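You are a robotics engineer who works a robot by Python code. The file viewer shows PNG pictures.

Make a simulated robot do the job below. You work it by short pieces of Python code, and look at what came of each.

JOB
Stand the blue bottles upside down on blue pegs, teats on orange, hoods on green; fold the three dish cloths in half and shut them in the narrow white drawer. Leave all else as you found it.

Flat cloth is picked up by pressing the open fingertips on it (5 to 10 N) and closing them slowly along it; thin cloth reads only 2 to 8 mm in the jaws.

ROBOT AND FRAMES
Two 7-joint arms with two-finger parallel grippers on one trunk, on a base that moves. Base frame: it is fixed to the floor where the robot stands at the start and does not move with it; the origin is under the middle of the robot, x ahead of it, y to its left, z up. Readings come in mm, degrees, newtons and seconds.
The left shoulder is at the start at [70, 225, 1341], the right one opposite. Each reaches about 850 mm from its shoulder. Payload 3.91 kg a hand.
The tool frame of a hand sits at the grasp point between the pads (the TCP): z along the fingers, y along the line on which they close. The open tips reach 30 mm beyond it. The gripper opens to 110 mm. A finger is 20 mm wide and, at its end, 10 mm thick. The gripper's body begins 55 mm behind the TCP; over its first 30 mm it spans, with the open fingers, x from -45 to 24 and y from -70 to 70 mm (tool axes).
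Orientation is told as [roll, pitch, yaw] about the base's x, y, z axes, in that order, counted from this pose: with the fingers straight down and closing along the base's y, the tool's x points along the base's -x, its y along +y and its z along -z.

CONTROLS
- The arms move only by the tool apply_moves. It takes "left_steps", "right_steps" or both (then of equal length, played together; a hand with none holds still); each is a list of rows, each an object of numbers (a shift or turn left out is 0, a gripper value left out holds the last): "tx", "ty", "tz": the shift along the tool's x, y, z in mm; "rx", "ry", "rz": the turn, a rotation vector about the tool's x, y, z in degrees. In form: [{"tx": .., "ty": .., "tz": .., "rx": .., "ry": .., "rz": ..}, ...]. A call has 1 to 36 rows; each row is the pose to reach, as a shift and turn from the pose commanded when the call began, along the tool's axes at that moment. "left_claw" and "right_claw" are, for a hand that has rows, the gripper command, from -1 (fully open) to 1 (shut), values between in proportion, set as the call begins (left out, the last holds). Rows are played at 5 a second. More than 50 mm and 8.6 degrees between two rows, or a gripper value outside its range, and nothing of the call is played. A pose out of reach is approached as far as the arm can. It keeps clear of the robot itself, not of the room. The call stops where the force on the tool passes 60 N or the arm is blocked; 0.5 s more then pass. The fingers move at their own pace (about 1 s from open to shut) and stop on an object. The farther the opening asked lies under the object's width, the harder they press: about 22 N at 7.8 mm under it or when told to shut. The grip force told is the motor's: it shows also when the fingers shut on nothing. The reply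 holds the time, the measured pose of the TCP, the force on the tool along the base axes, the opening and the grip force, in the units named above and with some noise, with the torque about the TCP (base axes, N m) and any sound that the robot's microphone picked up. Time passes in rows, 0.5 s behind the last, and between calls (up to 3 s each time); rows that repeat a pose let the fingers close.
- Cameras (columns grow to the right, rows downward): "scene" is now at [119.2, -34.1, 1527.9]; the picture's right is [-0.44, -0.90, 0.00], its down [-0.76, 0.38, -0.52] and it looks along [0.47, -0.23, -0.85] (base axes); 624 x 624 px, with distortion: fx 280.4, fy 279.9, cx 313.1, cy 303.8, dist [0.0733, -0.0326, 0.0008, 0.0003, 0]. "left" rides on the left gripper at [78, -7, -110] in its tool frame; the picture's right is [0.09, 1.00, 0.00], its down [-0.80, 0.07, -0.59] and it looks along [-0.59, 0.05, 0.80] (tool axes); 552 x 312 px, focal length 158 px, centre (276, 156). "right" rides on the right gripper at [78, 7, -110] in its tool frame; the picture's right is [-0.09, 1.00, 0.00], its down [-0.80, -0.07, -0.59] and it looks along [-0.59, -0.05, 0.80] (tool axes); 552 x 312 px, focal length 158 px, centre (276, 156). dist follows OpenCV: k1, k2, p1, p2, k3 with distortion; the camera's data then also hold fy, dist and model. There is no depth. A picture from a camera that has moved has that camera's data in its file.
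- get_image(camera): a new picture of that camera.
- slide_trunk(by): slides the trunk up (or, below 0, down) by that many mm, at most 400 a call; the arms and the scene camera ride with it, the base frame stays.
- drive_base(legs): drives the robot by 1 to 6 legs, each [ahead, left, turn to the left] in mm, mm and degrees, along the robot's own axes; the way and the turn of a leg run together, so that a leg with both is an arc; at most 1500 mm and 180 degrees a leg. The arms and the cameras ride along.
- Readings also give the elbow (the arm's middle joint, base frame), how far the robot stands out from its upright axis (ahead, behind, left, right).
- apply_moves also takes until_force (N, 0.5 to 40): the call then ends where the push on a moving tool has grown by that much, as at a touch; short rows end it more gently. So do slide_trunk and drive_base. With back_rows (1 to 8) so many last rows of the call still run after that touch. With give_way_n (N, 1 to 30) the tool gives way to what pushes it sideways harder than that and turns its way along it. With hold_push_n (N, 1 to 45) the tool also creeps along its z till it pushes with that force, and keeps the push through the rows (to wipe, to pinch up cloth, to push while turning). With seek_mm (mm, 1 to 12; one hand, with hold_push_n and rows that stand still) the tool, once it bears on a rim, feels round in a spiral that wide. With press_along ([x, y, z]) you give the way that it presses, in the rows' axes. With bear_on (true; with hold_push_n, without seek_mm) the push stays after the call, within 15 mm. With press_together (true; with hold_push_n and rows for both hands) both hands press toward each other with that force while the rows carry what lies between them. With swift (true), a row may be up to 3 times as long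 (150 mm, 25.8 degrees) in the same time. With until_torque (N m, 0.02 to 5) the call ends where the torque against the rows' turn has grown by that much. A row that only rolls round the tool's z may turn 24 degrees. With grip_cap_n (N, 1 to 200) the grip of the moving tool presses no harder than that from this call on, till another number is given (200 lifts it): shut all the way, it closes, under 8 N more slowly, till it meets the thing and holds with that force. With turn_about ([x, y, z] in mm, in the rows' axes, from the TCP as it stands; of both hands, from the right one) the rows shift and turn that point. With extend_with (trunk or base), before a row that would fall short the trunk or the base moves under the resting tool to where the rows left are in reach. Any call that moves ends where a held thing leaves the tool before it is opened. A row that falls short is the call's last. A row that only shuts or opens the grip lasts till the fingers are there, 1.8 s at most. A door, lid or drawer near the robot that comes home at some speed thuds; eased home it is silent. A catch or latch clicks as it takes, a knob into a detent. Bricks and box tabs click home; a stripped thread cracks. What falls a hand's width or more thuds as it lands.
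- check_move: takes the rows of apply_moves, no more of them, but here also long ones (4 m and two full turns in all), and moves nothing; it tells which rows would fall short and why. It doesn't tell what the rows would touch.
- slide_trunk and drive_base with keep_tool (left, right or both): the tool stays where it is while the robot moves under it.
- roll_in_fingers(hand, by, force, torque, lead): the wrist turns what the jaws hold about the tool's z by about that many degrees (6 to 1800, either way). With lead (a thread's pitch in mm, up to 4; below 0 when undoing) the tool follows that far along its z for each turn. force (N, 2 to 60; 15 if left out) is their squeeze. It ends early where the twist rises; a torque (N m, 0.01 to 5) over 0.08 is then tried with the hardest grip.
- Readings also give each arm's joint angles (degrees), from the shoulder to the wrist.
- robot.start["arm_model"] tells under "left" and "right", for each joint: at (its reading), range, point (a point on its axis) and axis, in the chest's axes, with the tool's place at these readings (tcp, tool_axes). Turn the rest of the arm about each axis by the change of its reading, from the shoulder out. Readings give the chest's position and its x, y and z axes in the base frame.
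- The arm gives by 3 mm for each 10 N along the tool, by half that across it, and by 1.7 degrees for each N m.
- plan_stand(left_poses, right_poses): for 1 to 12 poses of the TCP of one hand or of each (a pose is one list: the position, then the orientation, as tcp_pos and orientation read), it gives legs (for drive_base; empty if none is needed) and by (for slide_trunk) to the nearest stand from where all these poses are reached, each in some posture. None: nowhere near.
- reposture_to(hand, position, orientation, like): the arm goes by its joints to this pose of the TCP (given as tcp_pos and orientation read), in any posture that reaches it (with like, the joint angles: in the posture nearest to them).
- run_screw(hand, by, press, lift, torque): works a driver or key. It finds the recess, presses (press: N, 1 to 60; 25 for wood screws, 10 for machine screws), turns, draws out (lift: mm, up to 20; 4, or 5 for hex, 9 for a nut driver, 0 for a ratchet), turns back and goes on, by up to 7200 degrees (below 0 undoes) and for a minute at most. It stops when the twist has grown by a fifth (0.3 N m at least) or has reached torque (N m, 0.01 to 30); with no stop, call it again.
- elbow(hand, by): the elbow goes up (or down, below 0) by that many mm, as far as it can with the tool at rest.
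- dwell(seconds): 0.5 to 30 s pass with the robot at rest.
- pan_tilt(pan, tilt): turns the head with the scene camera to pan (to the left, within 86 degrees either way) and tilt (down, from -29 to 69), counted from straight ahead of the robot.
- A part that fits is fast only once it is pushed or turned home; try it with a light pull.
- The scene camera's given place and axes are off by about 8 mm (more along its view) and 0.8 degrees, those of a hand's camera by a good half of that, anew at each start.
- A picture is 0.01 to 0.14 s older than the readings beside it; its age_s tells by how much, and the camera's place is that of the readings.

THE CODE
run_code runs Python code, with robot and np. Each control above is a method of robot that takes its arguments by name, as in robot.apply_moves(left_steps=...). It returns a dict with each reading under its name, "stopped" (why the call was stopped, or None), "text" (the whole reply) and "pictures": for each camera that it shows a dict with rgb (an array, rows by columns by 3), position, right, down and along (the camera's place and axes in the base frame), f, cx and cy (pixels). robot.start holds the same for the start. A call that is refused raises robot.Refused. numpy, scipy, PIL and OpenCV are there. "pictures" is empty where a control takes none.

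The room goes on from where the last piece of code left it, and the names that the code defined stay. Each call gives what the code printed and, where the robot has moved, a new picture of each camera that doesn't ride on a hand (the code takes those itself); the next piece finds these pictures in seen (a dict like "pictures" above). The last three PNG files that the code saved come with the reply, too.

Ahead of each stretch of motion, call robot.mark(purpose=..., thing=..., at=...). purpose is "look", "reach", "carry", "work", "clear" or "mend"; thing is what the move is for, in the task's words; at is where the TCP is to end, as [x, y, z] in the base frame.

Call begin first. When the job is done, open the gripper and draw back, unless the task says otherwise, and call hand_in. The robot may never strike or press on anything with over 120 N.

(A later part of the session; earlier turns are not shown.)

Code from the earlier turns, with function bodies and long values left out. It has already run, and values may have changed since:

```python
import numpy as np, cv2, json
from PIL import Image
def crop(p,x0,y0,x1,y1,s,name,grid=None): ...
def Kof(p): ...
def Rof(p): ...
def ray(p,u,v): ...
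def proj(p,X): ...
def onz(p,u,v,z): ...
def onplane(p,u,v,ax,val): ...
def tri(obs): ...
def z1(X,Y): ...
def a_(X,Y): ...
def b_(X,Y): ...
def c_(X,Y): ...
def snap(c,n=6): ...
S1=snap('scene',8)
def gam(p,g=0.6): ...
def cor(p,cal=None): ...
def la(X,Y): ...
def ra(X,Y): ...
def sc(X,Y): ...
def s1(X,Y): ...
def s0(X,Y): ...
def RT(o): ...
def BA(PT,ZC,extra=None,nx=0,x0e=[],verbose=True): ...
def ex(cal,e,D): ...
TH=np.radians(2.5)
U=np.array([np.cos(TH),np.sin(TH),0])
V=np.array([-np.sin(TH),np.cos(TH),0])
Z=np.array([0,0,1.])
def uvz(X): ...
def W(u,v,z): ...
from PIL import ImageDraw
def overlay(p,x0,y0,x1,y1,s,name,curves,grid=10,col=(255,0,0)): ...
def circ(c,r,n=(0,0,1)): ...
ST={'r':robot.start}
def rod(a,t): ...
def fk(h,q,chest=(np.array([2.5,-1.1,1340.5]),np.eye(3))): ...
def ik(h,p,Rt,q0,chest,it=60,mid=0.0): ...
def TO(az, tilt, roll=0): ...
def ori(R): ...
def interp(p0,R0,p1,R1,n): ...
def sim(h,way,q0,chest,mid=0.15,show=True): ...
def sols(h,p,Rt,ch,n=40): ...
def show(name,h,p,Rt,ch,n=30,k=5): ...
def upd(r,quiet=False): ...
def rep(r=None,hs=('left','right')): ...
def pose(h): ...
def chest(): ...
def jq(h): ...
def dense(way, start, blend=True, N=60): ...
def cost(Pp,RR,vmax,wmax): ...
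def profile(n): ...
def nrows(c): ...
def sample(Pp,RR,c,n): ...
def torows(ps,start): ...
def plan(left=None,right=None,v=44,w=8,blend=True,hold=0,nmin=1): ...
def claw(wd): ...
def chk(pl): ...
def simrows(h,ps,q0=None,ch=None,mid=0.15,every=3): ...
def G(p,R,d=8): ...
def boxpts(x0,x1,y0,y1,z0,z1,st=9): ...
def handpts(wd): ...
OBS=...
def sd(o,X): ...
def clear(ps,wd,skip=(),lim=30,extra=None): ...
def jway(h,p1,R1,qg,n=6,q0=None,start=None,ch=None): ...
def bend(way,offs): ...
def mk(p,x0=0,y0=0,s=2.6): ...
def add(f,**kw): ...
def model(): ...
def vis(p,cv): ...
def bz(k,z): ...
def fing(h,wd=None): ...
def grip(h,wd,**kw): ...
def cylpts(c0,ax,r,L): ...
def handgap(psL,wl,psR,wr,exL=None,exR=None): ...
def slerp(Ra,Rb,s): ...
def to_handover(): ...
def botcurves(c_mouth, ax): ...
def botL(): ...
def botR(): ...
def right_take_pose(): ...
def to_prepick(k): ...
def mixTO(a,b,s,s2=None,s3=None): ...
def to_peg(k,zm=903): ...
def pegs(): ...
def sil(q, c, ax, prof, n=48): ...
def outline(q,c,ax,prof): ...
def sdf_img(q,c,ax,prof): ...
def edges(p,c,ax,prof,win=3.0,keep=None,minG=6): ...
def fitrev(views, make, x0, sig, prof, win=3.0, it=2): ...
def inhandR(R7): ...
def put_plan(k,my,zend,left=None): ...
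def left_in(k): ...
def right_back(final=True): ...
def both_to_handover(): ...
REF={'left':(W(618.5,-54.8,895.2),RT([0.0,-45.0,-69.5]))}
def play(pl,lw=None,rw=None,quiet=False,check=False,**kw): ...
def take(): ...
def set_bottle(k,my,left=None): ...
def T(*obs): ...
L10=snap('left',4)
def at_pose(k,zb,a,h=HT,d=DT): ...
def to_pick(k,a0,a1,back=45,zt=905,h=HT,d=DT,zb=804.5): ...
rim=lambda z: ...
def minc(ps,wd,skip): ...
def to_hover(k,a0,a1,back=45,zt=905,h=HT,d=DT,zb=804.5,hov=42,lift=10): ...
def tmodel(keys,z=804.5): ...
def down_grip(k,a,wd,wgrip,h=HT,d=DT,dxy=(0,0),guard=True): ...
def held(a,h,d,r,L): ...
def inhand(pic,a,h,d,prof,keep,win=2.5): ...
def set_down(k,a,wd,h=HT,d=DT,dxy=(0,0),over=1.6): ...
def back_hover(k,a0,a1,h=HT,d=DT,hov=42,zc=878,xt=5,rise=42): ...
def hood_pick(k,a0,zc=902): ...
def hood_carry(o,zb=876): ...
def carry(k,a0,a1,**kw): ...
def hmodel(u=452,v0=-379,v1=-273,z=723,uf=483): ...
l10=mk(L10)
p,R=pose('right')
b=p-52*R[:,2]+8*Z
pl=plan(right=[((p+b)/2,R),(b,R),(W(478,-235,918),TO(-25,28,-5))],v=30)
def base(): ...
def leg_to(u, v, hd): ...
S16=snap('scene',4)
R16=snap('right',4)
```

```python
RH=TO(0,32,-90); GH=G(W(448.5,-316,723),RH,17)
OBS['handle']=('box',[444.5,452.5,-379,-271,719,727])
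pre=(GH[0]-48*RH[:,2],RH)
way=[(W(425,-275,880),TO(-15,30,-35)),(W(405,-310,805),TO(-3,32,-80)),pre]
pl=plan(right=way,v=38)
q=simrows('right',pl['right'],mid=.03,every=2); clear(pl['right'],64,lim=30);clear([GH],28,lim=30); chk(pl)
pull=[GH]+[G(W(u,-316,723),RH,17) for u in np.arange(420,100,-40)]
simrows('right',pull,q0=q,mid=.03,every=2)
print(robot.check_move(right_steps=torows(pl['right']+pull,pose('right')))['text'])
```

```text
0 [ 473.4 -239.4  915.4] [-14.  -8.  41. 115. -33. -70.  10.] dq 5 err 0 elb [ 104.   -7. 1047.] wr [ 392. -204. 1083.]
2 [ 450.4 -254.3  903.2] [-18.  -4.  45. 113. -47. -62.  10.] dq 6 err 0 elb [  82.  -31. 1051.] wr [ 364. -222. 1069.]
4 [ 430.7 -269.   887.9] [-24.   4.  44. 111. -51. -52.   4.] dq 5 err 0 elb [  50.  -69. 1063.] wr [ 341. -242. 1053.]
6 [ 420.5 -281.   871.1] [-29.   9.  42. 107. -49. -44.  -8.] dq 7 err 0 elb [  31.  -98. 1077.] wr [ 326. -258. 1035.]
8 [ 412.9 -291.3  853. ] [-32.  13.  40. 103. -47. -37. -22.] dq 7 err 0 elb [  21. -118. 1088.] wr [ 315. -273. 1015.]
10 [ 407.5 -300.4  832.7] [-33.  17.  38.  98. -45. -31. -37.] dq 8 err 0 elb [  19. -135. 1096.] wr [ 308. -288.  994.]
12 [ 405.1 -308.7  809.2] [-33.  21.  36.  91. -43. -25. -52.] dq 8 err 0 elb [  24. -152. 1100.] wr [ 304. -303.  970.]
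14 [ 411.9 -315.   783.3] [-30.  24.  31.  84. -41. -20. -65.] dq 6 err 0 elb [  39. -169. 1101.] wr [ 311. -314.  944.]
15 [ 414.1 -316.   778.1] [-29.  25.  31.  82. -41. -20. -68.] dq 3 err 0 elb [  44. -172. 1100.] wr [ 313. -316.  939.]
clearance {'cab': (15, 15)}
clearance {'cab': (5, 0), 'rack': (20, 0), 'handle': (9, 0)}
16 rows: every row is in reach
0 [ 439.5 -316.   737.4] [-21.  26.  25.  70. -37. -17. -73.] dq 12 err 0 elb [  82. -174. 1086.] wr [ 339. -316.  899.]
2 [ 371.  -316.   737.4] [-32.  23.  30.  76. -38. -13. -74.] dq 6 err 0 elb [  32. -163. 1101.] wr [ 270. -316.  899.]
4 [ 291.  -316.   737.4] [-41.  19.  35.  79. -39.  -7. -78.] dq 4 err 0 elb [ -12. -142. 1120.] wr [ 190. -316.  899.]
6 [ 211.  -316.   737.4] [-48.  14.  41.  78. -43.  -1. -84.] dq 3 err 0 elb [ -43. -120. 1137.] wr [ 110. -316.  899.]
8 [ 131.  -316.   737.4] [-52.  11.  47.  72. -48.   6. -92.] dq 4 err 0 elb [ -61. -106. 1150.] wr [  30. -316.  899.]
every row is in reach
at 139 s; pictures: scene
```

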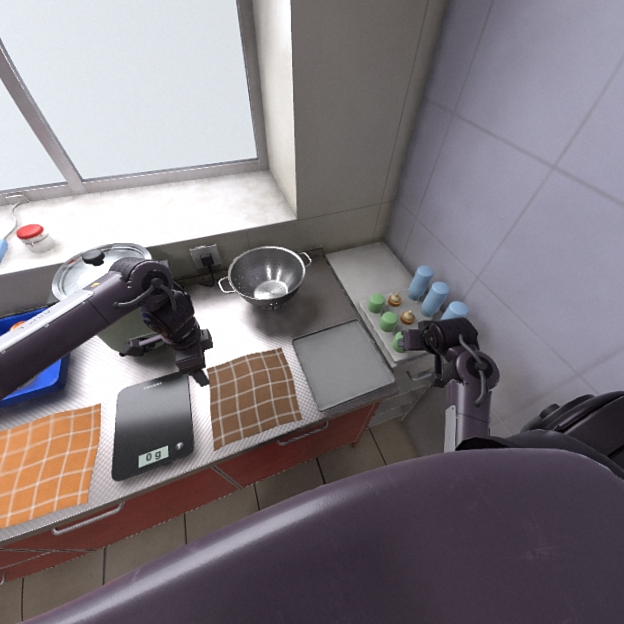

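```python
robot.mark(purpose='reach',thing='narrow white drawer',at=GH[0].tolist())
play(pl,rw=26)
R17=snap('right',6)
overlay(gam(R17,.6),170,30,390,200,6,'b.png',hmodel(448.5,-379,-271,723,481)+fing('right'))
```

```text
t 143.1 stopped None base [82.3, 190.7, 2.5] chest z 1340.6 []
  left uvz [601.9 289.9 940.7] ori [0.0, 0.1, -87.5] F [0.2, 1.5, -0.8] w 79.9 g 0.0 q [ 68.  23. -82.  75. -84. -19.  49.] elb [ 424.  515. 1240.]
  right uvz [ 413.8 -316.6  777.5] ori [-31.8, 0.0, 92.5] F [1.8, -0.2, 1.8] w 25.7 g 0.0 q [-27.  20.  36.  82. -44. -23. -73.] elb [  47. -151. 1086.]
  >> ["right joints allow a turn about the tool's z of: [220.0, -160.0]"]
at 143 s; pictures: scene, b.png
```

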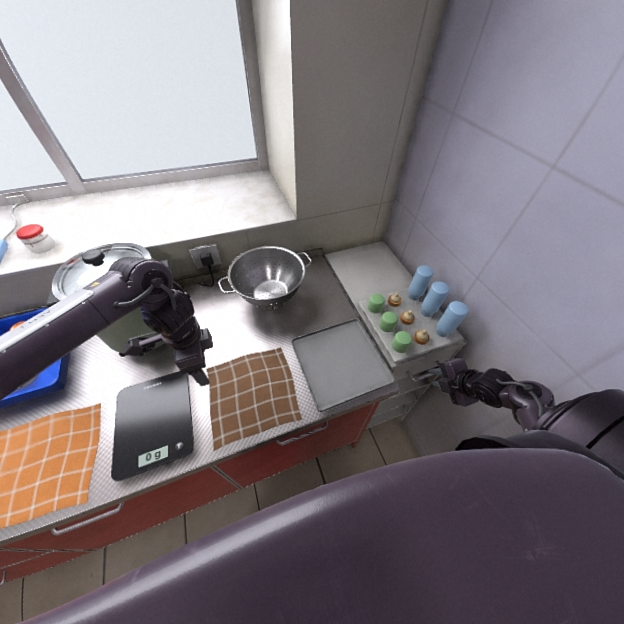

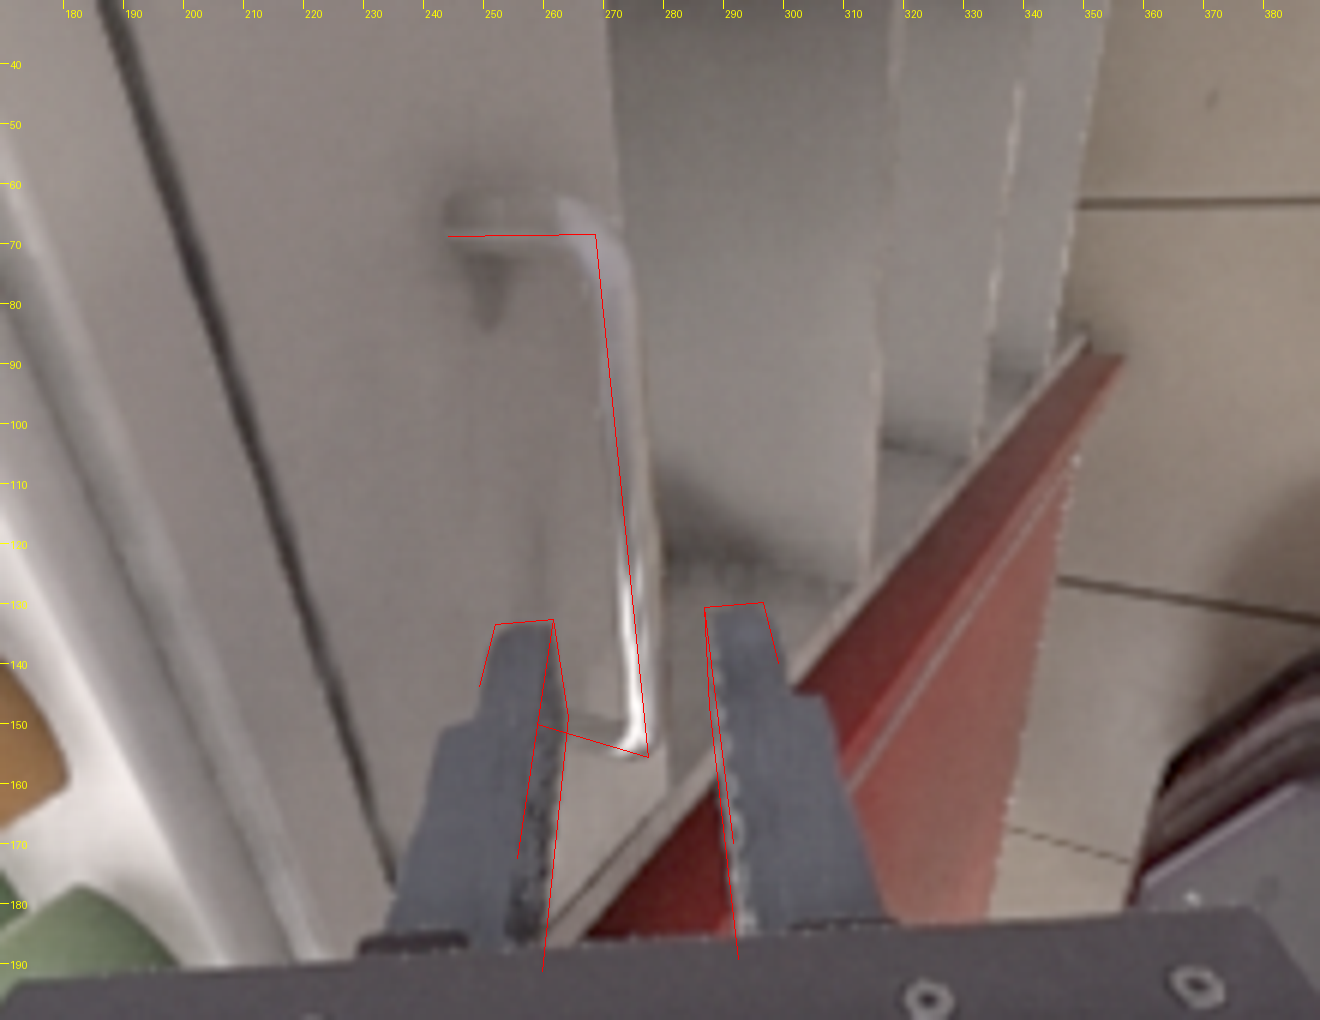

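```python
GH=G(W(448.3,-316,723),RH,17)
pl={'right':[(GH[0]-s*RH[:,2],RH) for s in (36,20,7,0)]}
play(pl,until_force=8,quiet=True); rep(hs=['right'])
assert ST['r']['stopped'] is None
REF['right']=GH
grip('right',0); rep(hs=['right'])
assert 4<ST['r']['right_width']<12
ds=np.cumsum([4,9,14,18,20,20,20,20,20,20,20,18,14,9,4])
robot.mark(purpose='work',thing='narrow white drawer',at=(GH[0]-ds[-1]*U).tolist())
play({'right':[(GH[0]-d*U,RH) for d in ds]},give_way_n=12,quiet=True); rep(hs=['right'])
S18=snap('scene',3); R18=snap('right',3)
crop(gam(R18,.6),0,0,552,312,2.6,'b.png',20)
```

```text
t 145.7 stopped None base [82.3, 190.7, 2.5] chest z 1340.6 []
  right uvz [ 439.3 -315.   737.8] ori [-32.2, 0.1, 92.5] F [4.0, 0.4, 2.2] w 25.7 g 0.1 q [-20.  22.  30.  71. -39. -20. -78.] elb [  81. -156. 1076.]
  >> ["right joints allow a turn about the tool's z of: [360.0, -160.0]"]
t 146.4 stopped None base [82.3, 190.7, 2.5] chest z 1340.6 []
  right uvz [ 438.8 -314.4  737.2] ori [-32.1, 0.1, 92.6] F [1.8, 1.9, 2.5] w 9.9 g 22.2 q [-20.  22.  30.  71. -39. -20. -78.] elb [  81. -156. 1076.]
  >> ['left_mean force: [0.29, 1.46, -0.69]', 'right_mean force: [3.18, 0.72, 2.26]', "right joints allow a turn about the tool's z of: [360.0, -160.0]"]
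t 149.8 stopped None base [82.3, 190.7, 2.5] chest z 1340.7 []
  right uvz [ 210.3 -313.3  737.7] ori [-32.5, 0.2, 92.7] F [4.8, 5.2, 1.7] w 9.9 g 22.0 q [-50.  15.  39.  79. -41.   1. -83.] elb [ -49. -125. 1143.]
  >> ["right joints allow a turn about the tool's z of: [360.0, -150.0]"]
at 150 s; pictures: scene, b.png
```

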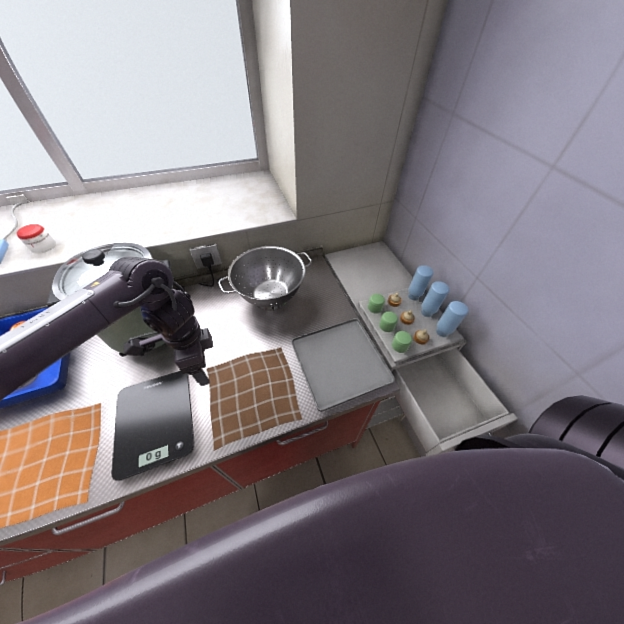

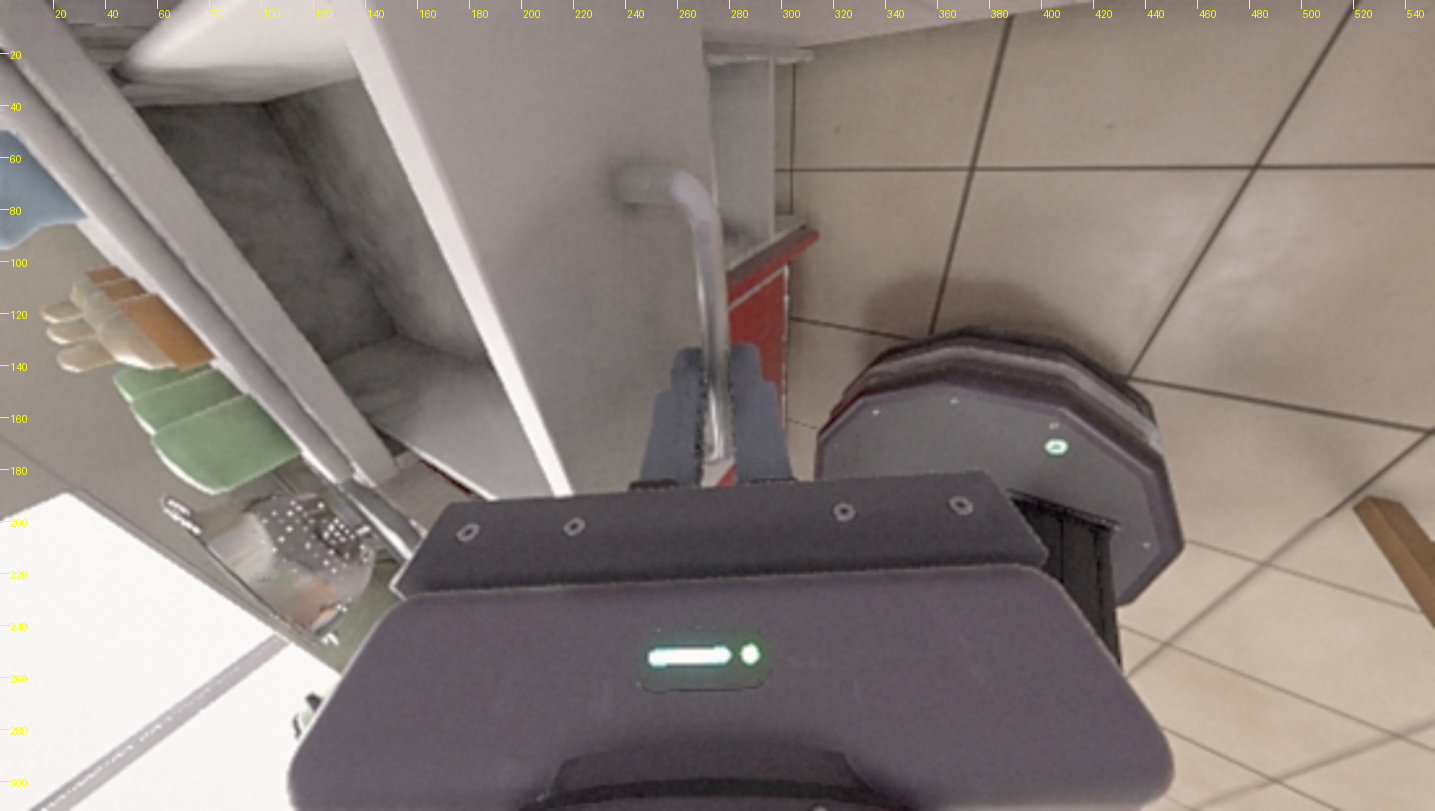

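```python
r18=mk(R18)
for xy,v in [((265,103),-428),((393,335),-222)]: print('back floor corner',uvz(onz(cor(R18),*r18(*xy)[1:],675)))
p,R=pose('right')
pl={'right':[(p-d*U+1.5*V*min(1,d/20),RH) for d in np.arange(10,131,20)]}
print(robot.check_move(right_steps=torows(pl['right'],pose('right')))['text'])
crop(gam(S18,.7),380,310,540,470,7,'a.png',10)
```

```text
back floor corner [ 677.3 -430.1  675. ]
back floor corner [ 707.3 -215.4  675. ]
every row is in reach
at 150 s; pictures: scene, a.png
```

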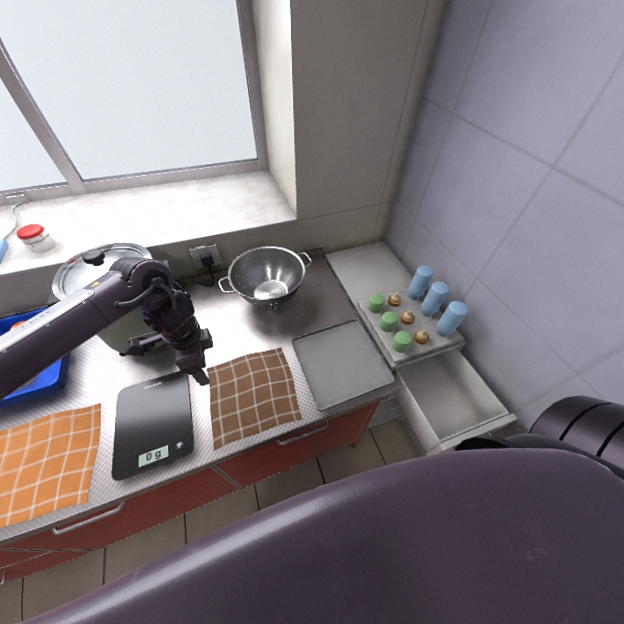

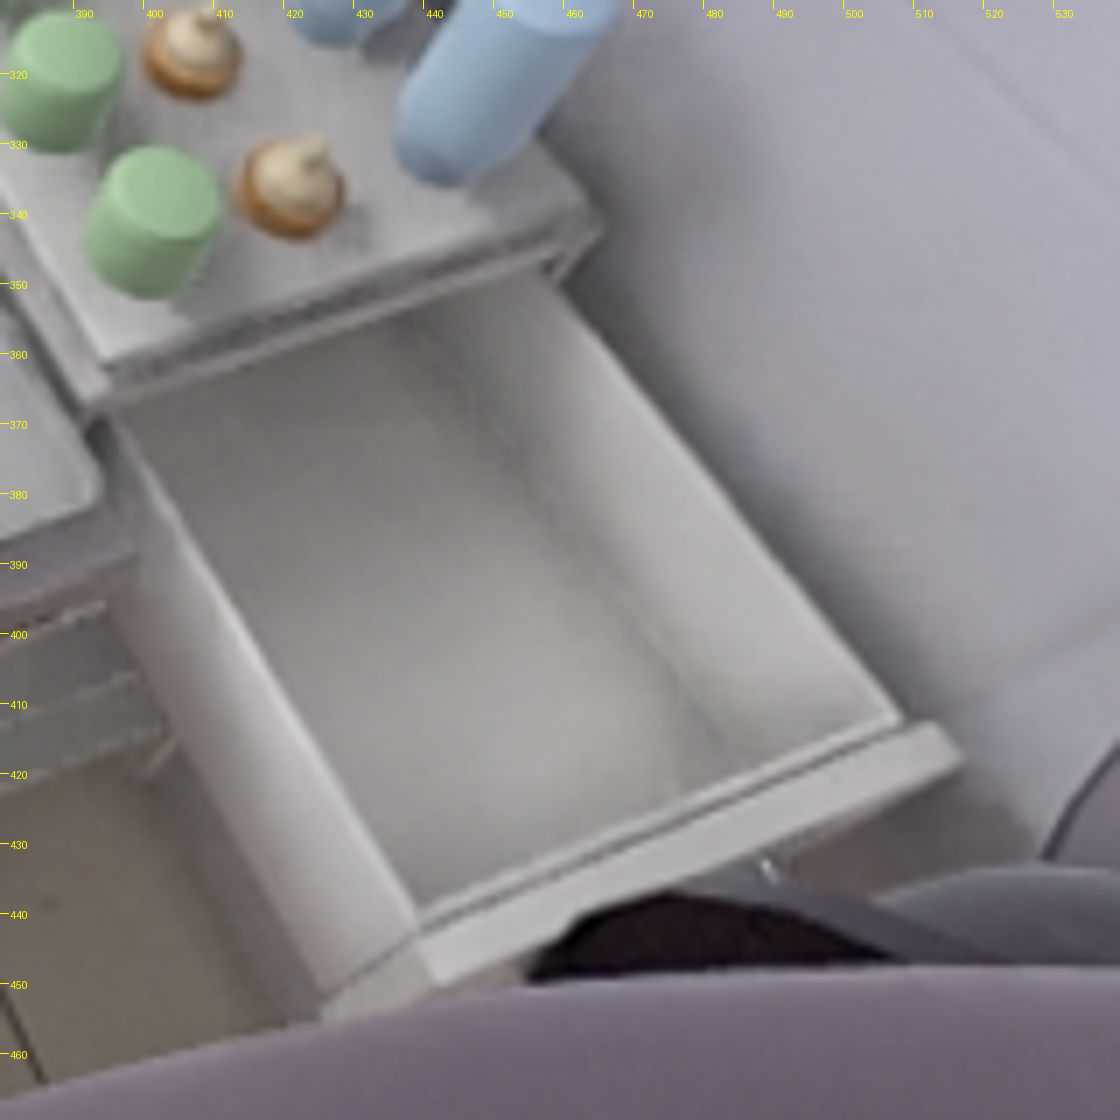

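```python
pl={'right':[(p-d*U+1.0*V*min(1,d/20),RH) for d in (15,35,55,75,95,115)]}
robot.mark(purpose='work',thing='narrow white drawer',at=pl['right'][-1][0].tolist())
play(pl,until_force=9,quiet=True); rep(hs=['right'])
S19=snap('scene',6); R19=snap('right',4)
crop(gam(S19,.7),380,320,560,480,7,'a.png',10)
crop(gam(R19,.6),0,0,300,220,4.5,'b.png',20)
```

```text
t 154.5 stopped stopped in row 6 (right hand): the force on the tool changed by as much as was asked; the commanded pose now lies on the row's line, as far along as the tool got base [82.2, 190.7, 2.5] chest z 1341.4 []
  right uvz [ 118.8 -312.8  738. ] ori [-32.3, 0.0, 92.7] F [5.3, 2.3, 2.3] w 9.9 g 22.9 q [-56.  13.  41.  73. -42.  12. -88.] elb [ -74. -118. 1170.]
  >> ["right joints allow a turn about the tool's z of: [330.0, -100.0]", "stopped in row 6 (right hand): the force on the tool changed by as much as was asked; the commanded pose now lies on the row's line, as far along as the tool got"]
at 155 s; pictures: scene, a.png, b.png
```

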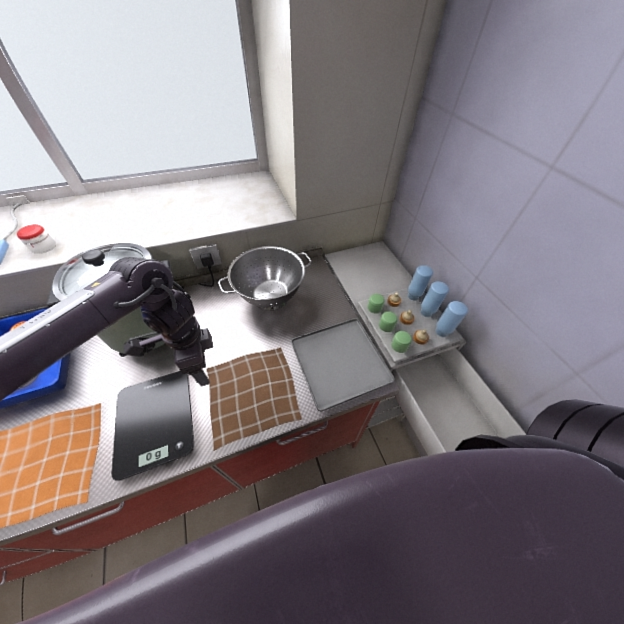

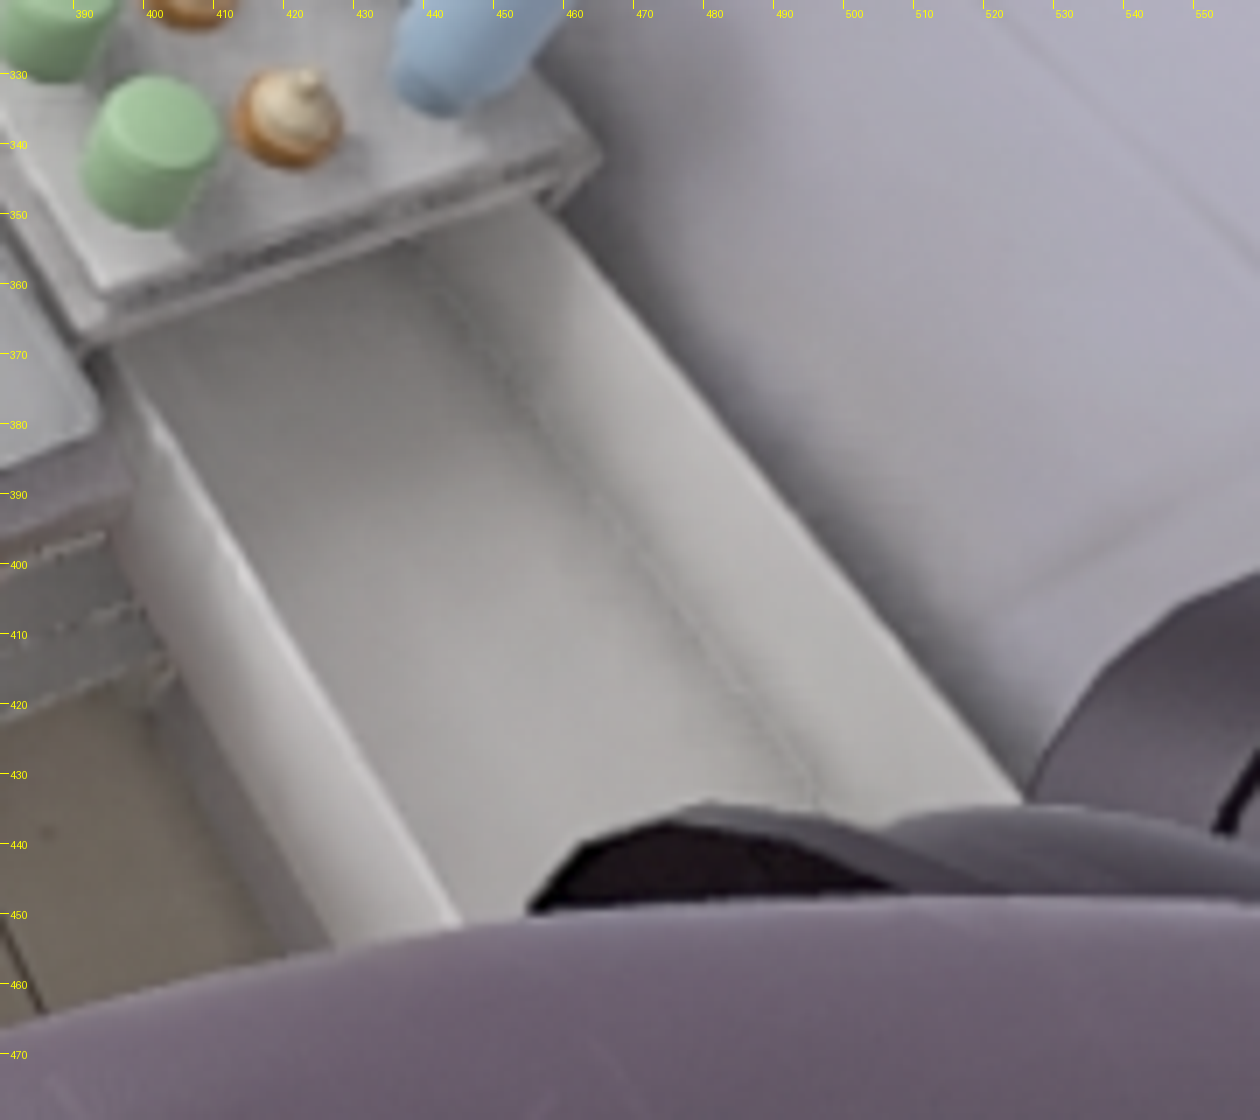

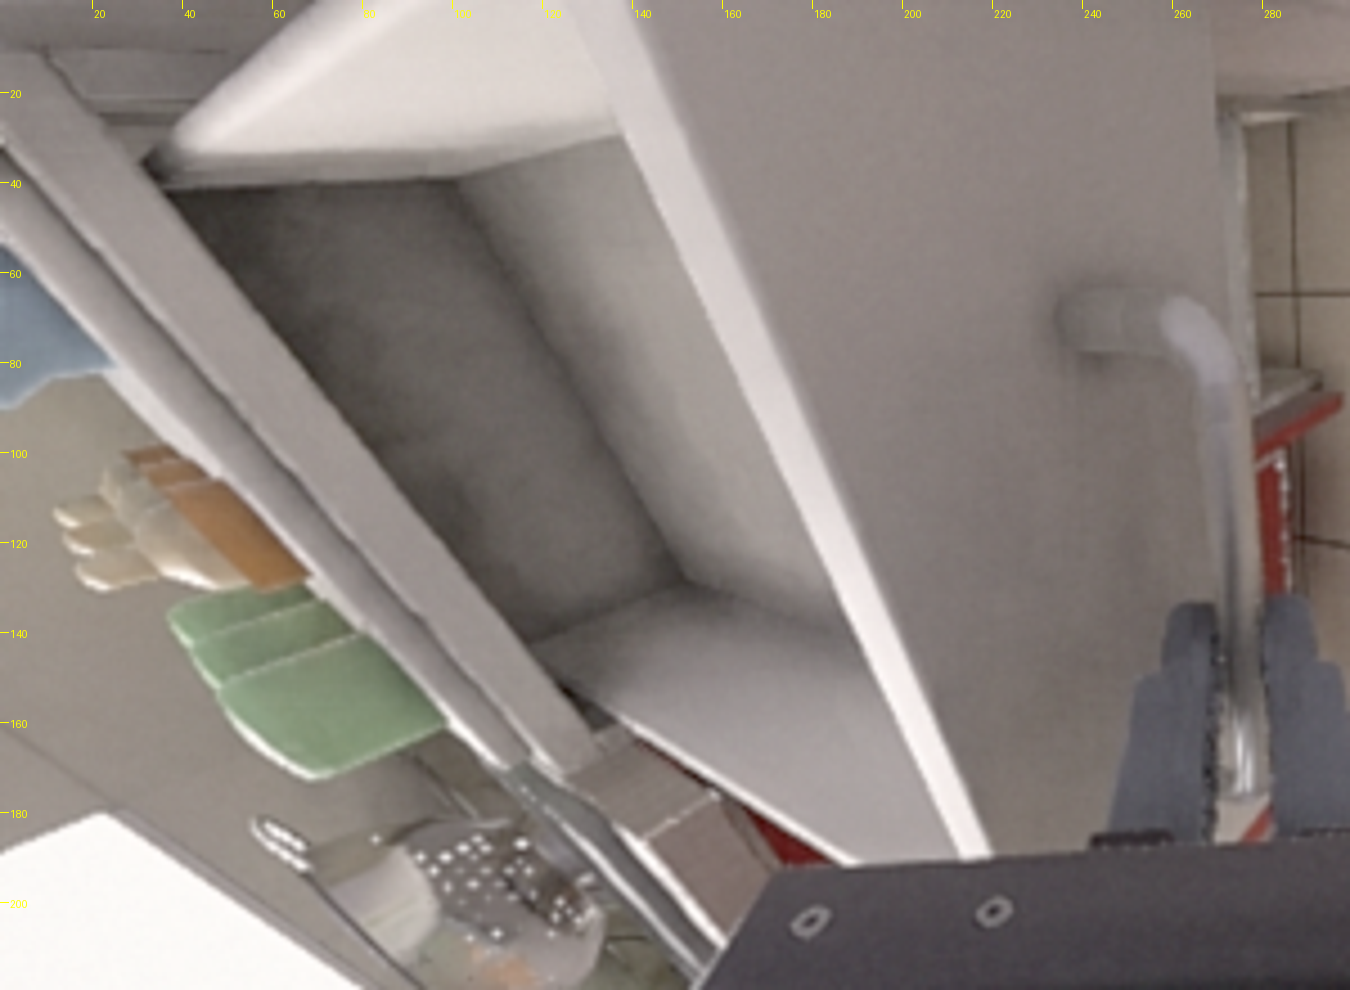

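```python
def line_u(*obs):
    A=[];b=[]
    for p,x,y in obs:
        q=cor(p); d=uvz(ray(q,x,y)); c=uvz(q['position']); n=np.array([-d[2],d[1]]); n/=np.linalg.norm(n); A.append(n); b.append(n@c[1:])
    s=np.linalg.lstsq(np.array(A),np.array(b),rcond=None)[0]; return s,np.array(A)@s-b
s19=mk(S19,380,320,7); r19=mk(R19,0,0,4.5)
print('R top outer',line_u(s19(560,225),s19(1025,800),r19(180,130),r19(320,0)))
print('R floor',line_u(s19(420,255),s19(810,770),r19(457,178),r19(622,132)))
print('L top',line_u(s19(150,410),s19(455,920),r19(610,708),r19(855,865)))
print('L floor',[uvz(onz(cor(R19),*r19(*xy)[1:],z)) for xy in[(688,585),(855,640)] for z in (672,678)])
s18=mk(S18,380,310,7)
for xy in [(962,757),(440,985),(935,720)]: print('panel top',uvz(onz(cor(S18),*s18(*xy)[1:],779)))
for xy in [(888,718),(422,915)]: print('box top inner',uvz(onz(cor(S18),*s18(*xy)[1:],765)))
def ortho(p,u0,u1,v0,v1,z,s,name,step=20,curves=(),g=1.0):
    us=np.arange(u1,u0,-1/s); vs=np.arange(v1,v0,-1/s); UU,VV=np.meshgrid(us,vs,indexing='ij')
    X=UU.reshape(-1,1)*U+VV.reshape(-1,1)*V+z*Z; q=cor(p); uv=proj(q,X).reshape(*UU.shape,2).astype(np.float32)
    uv[(((X-q['position'])@q['along'])<10).reshape(UU.shape)]=-100
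    im=Image.fromarray(cv2.remap(gam(p,g)['rgb'],uv[...,0],uv[...,1],cv2.INTER_CUBIC)); d=ImageDraw.Draw(im)
    for u in range(int(np.ceil(u0/step))*step,int(u1),step): Y=(u1-u)*s; d.line([(0,Y),(8,Y)],fill='red'); d.text((10,Y-5),str(u),fill='red')
    for v in range(int(np.ceil(v0/step))*step,int(v1),step): X_=(v1-v)*s; d.line([(X_,0),(X_,8)],fill='red'); d.text((X_-8,10+10*((v//step)%2)),str(v),fill='red')
    for c in curves: d.line([((v1-b)*s,(u1-a)*s) for a,b in c],fill='red')
    if name: im.save(name)
    return im
ortho(S19,380,720,40,400,801,3,'a.png')
ortho(S1,380,800,480,1300,801,1.7,'b.png',step=40)
ortho(L10,380,720,40,400,801,3,'c.png')
```

```text
R top outer (array([-432.6,  774.3]), array([ 0. , -0. , -0.1,  0.1]))
R floor (array([-428.1,  683.5]), array([-0.7,  0.7,  0.1, -0.1]))
L top (array([-217.5,  769.1]), array([ 0.9, -0.9,  0.8, -0.8]))
L floor [array([ 614.6, -210.8,  672. ]), array([ 593.2, -217.9,  678. ]), array([ 417.8, -216.9,  672. ]), array([ 403.9, -223.8,  678. ])]
panel top [ 256.5 -437.8  779. ]
panel top [ 255.6 -206.9  779. ]
panel top [ 270.3 -438.9  779. ]
box top inner [ 277.8 -433.5  765. ]
box top inner [ 277.4 -221.9  765. ]
at 155 s; pictures: a.png, b.png, c.png
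```

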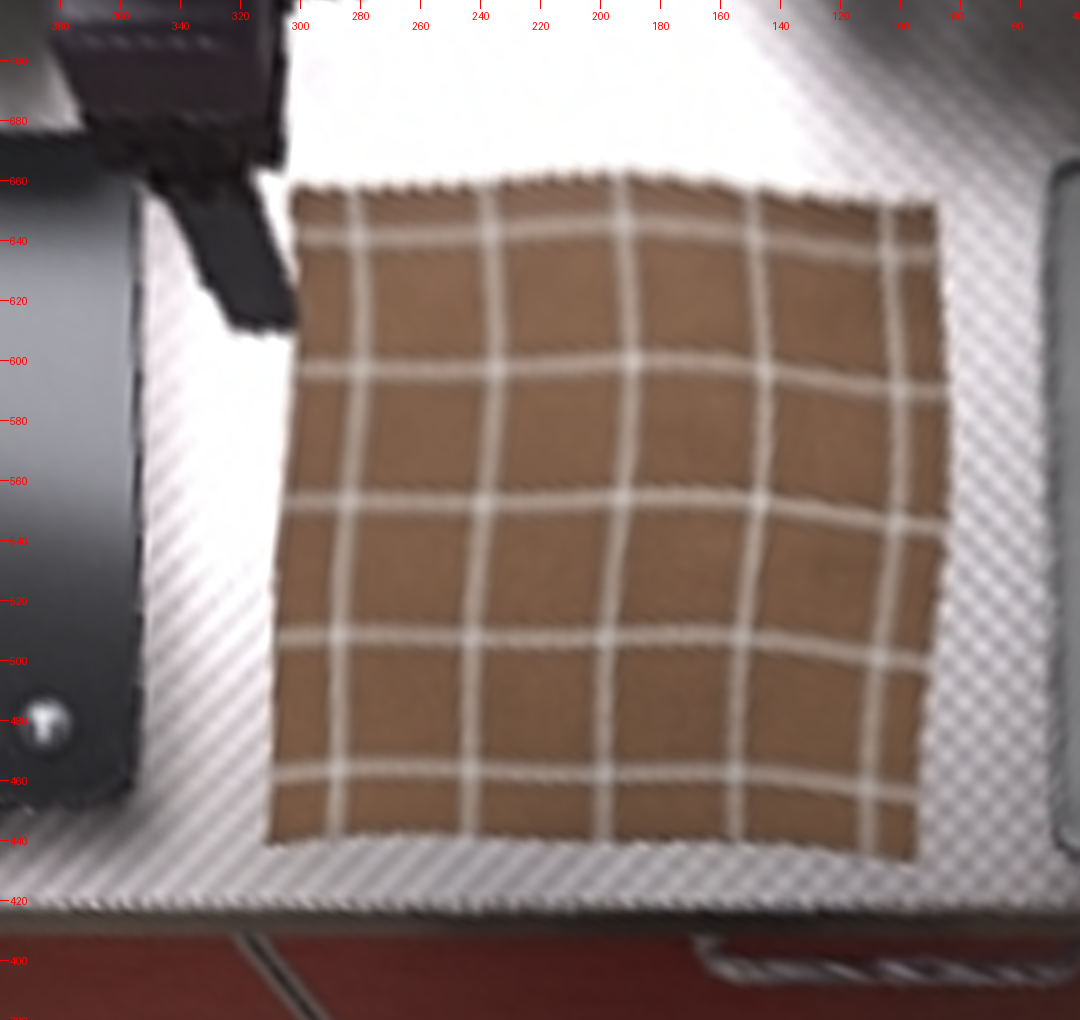

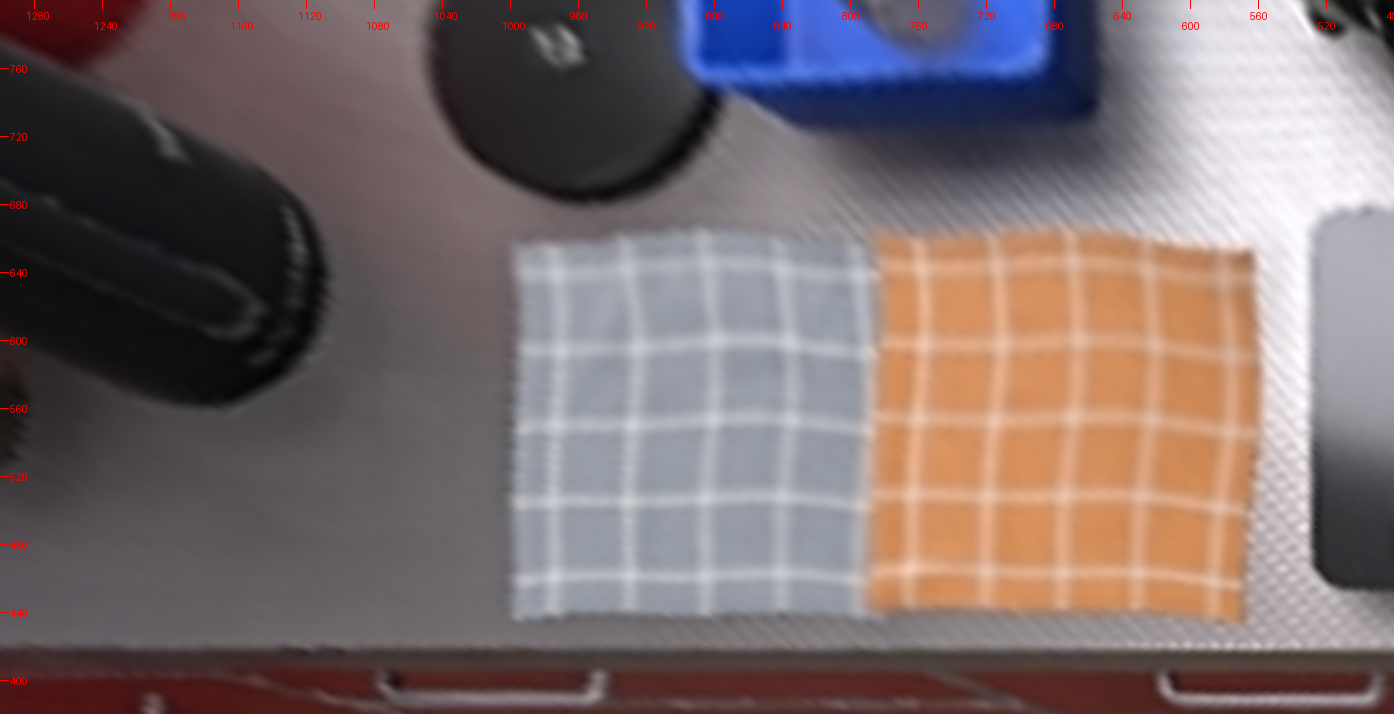

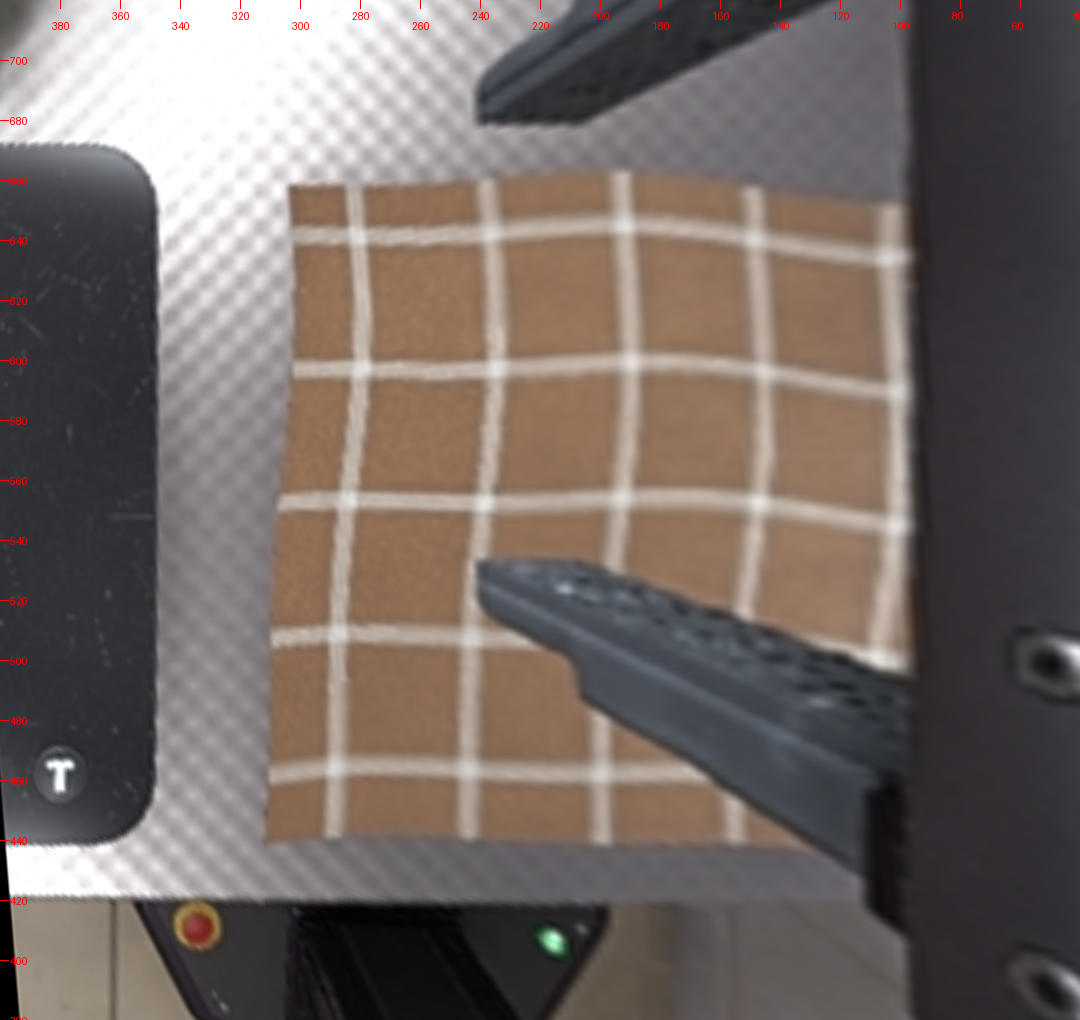

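```python
OBS.pop('handle')
OBS['drL']=('box',[179,481,-222,-215,668,774]); OBS['drR']=('box',[179,481,-434,-427,668,775]); OBS['drF']=('box',[161,187,-442,-207,662,780]); OBS['drB']=('box',[179,481,-434,-215,668,681])
def handpts(wd):
    h=wd/2; o=[]
    for s in(1,-1):
        o+=[boxpts(-10,10,s*h,s*(h+10),10,30,5),boxpts(-10,10,s*h,s*(h+16),-55,10,6)]
    o+=[boxpts(-45,24,-70,70,-85,-55),boxpts(-52,35,-70,70,-135,-85,12),boxpts(35,92,-24,24,-135,-98),boxpts(92,106,-24,24,-140,-112)]
    return np.vstack(o)
def chest_at(u,v,hd,z): return (W(u,v,z),rod(Z,np.radians(hd)+TH))
ch=chest_at(91,187,0,1340)
show('L pinch','left',W(550,263,831),TO(-90,0),ch,n=24,k=4)
show('R pinch','right',W(544,115,831),TO(90,0),ch,n=24,k=4)
show('L lifted','left',W(550,263,955),TO(-90,0),ch,n=24,k=4)
ch=chest_at(105,120,-62,1190)
show('L drawer','left',W(383,-350,722),TO(-180,0),ch,n=24,k=4)
show('R drawer','right',W(235,-350,722),TO(0,0),ch,n=24,k=4)
clear([(W(383,v,z),TO(-180,0)) for v,z in[(-262,800),(-300,760),(-350,722)]],30,lim=40)
clear([(W(235,v,z),TO(0,0)) for v,z in[(-262,800),(-300,760),(-350,722)]],30,lim=40)
```

```text
L pinch 20
    m  2 [  15.  -21.  -13.   67.   80.  -73. -150.] elb [ 249.  301. 1076.]
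    m 21 [ 11.  -2. -15.  77. -44. -88. -32.] elb [ 236.  399. 1050.]
    m  4 [ 36.  14. -49.  67. -80. -55.  27.] elb [ 342.  471. 1109.]
    m 25 [  73.   16. -113.   74.  -59.   -9.   59.] elb [ 436.  478. 1245.]
    m 11 [ 53.  19. -80.  69. -73. -31.  42.] elb [ 391.  494. 1167.]
R pinch 16
    m 11 [ 52.  20. -80.  71. -73. -32.  43.] elb [ 389. -119. 1166.]
    m 26 [  73.   16. -115.   75.  -58.   -8.   61.] elb [ 437. -102. 1248.]
    m  3 [ 34.  14. -47.  68. -81. -57.  27.] elb [ 335.  -93. 1104.]
    m 21 [  7.  -2. -18.  82. -20. -89. -52.] elb [ 214.  -20. 1046.]
    m 20 [  6.  -3. -22.  83.   7. -89. -74.] elb [ 209.  -15. 1045.]
L lifted 14
    m  5 [   8.  -11.  -10.   97.  -28. -110.  -51.] elb [ 221.  352. 1052.]
    m  6 [  10.   -3.  -22.   99.    4. -109.  -71.] elb [ 228.  392. 1048.]
    m  6 [  11.   -1.  -25.   98.   12. -109.  -76.] elb [ 232.  401. 1049.]
    m  2 [ 74.  24. -91.  88. -82. -15.  63.] elb [ 429.  518. 1261.]
    m  2 [ 74.  24. -91.  88. -82. -15.  63.] elb [ 429.  518. 1261.]
L drawer 14
    m 15 [  72.   -0. -102.   43.  -69.   -4.   17.] elb [ 451.  -93. 1092.]
    m 11 [ 65.   0. -85.  40. -73. -19.   7.] elb [ 449.  -83. 1066.]
    m  8 [ 58.   0. -65.  38. -76. -37.  -2.] elb [ 443.  -71. 1040.]
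    m 16 [ 34.  -7. -18.  52. -52. -84. -47.] elb [385. -16. 956.]
    m 15 [ 32.  -8. -17.  55. -43. -87. -57.] elb [375.  -7. 948.]
R drawer 16
    m 13 [ 66.  25. -94.  76. -71. -17.  78.] elb [ -35. -322. 1077.]
    m  2 [ 51.  23. -68.  73. -82. -35.  68.] elb [ -45. -290. 1017.]
    m 18 [ 15.  -2. -30.  79.  62. -97. -94.] elb [   0. -121.  906.]
    m 19 [  8.  -3. -16.  87.  -1. -96. -45.] elb [-16. -91. 897.]
clearance {'drL': (15, 0), 'gr1': (26, 1), 'tor1': (20, 2), 'tnor1': (35, 2), 'cab': (20, 2), 'blue1': (22, 2), 'rack': (15, 2), 'drR': (7, 2), 'drB': (11, 2)}
clearance {'drL': (15, 0), 'drF': (24, 2), 'drR': (7, 2), 'drB': (11, 2)}
at 155 s; pictures: none, as the robot has not moved
```

```python
robot.mark(purpose='clear',thing='narrow white drawer',at=(pose('right')[0]-50*RH[:,2]).tolist())
grip('right',26); rep(hs=['right'])
RLc=TO(-90,0); RRc=TO(90,0)
PL_=W(550,263,0); PR_=W(544.5,115,0)
p,R=pose('right')
wr=[(p-22*R[:,2],R),(p-50*R[:,2],R),(W(110,-300,850),TO(0,22,-90)),(W(270,-230,905),TO(0,10,-90)),(W(450,-50,905),TO(0,2,-90)),(PR_+W(-6,-8,885),RRc),(PR_+858*Z,RRc)]
pl=plan(right=wr,v=46)
simrows('right',pl['right'],mid=.03,every=2); clear(pl['right'],60,lim=40); chk(pl)
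```

```text
t 156.0 stopped None base [82.3, 190.6, 2.5] chest z 1341.4 []
  right uvz [ 119.  -313.1  737.3] ori [-31.8, -0.2, 92.2] F [3.1, 0.7, 1.8] w 25.7 g 0.1 q [-56.  13.  41.  74. -42.  11. -87.] elb [ -74. -118. 1169.]
  >> ['left_mean force: [0.55, 1.68, -0.94]', 'right_mean force: [3.73, 0.83, 1.79]', "right joints allow a turn about the tool's z of: [330.0, -100.0]"]
0 [ 109.4 -313.1  752.7] [-57.  11.  45.  76. -46.   9. -89.] dq 4 err 0 elb [ -79. -107. 1172.] wr [   9. -313.  914.]
2 [ 100.6 -306.7  827.8] [-61.   2.  59.  94. -60.  -5. -85.] dq 13 err 0 elb [ -98.  -62. 1187.] wr [  18. -307.  999.]
4 [ 161.3 -278.   882.3] [-57.  -1.  63. 114. -71. -25. -67.] dq 9 err 0 elb [ -88.  -50. 1171.] wr [ 105. -278. 1064.]
6 [ 242.8 -244.6  903. ] [-53.  11.  53. 123. -77. -37. -43.] dq 14 err 0 elb [ -68. -108. 1157.] wr [ 203. -245. 1089.]
8 [ 318.1 -194.8  905. ] [-48.  34.  34. 125. -78. -43. -12.] dq 15 err 0 elb [ -10. -211. 1164.] wr [ 292. -195. 1093.]
10 [ 383.3 -131.9  905. ] [-22.  61.  -3. 122. -76. -39.  20.] dq 22 err 0 elb [ 122. -298. 1197.] wr [ 366. -132. 1094.]
12 [441.  -62.1 905. ] [ 27.  58. -51. 113. -81. -35.  40.] dq 23 err 0 elb [ 247. -284. 1195.] wr [ 433.  -62. 1095.]
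14 [489.   14.7 902.5] [ 53.  44. -77. 102. -80. -29.  52.] dq 10 err 0 elb [ 342. -233. 1207.] wr [ 485.   15. 1093.]
16 [530.6  94.2 890.6] [ 63.  27. -89.  86. -77. -23.  56.] dq 9 err 0 elb [ 405. -157. 1217.] wr [ 530.   94. 1081.]
18 [544.5 115.  858. ] [ 64.  21. -94.  77. -71. -20.  53.] dq 3 err 0 elb [ 416. -125. 1214.] wr [ 544.  115. 1048.]
clearance {'drF': (2, 0), 'counter': (28, 18)}
19 rows: every row is in reach
at 156 s; pictures: scene
```

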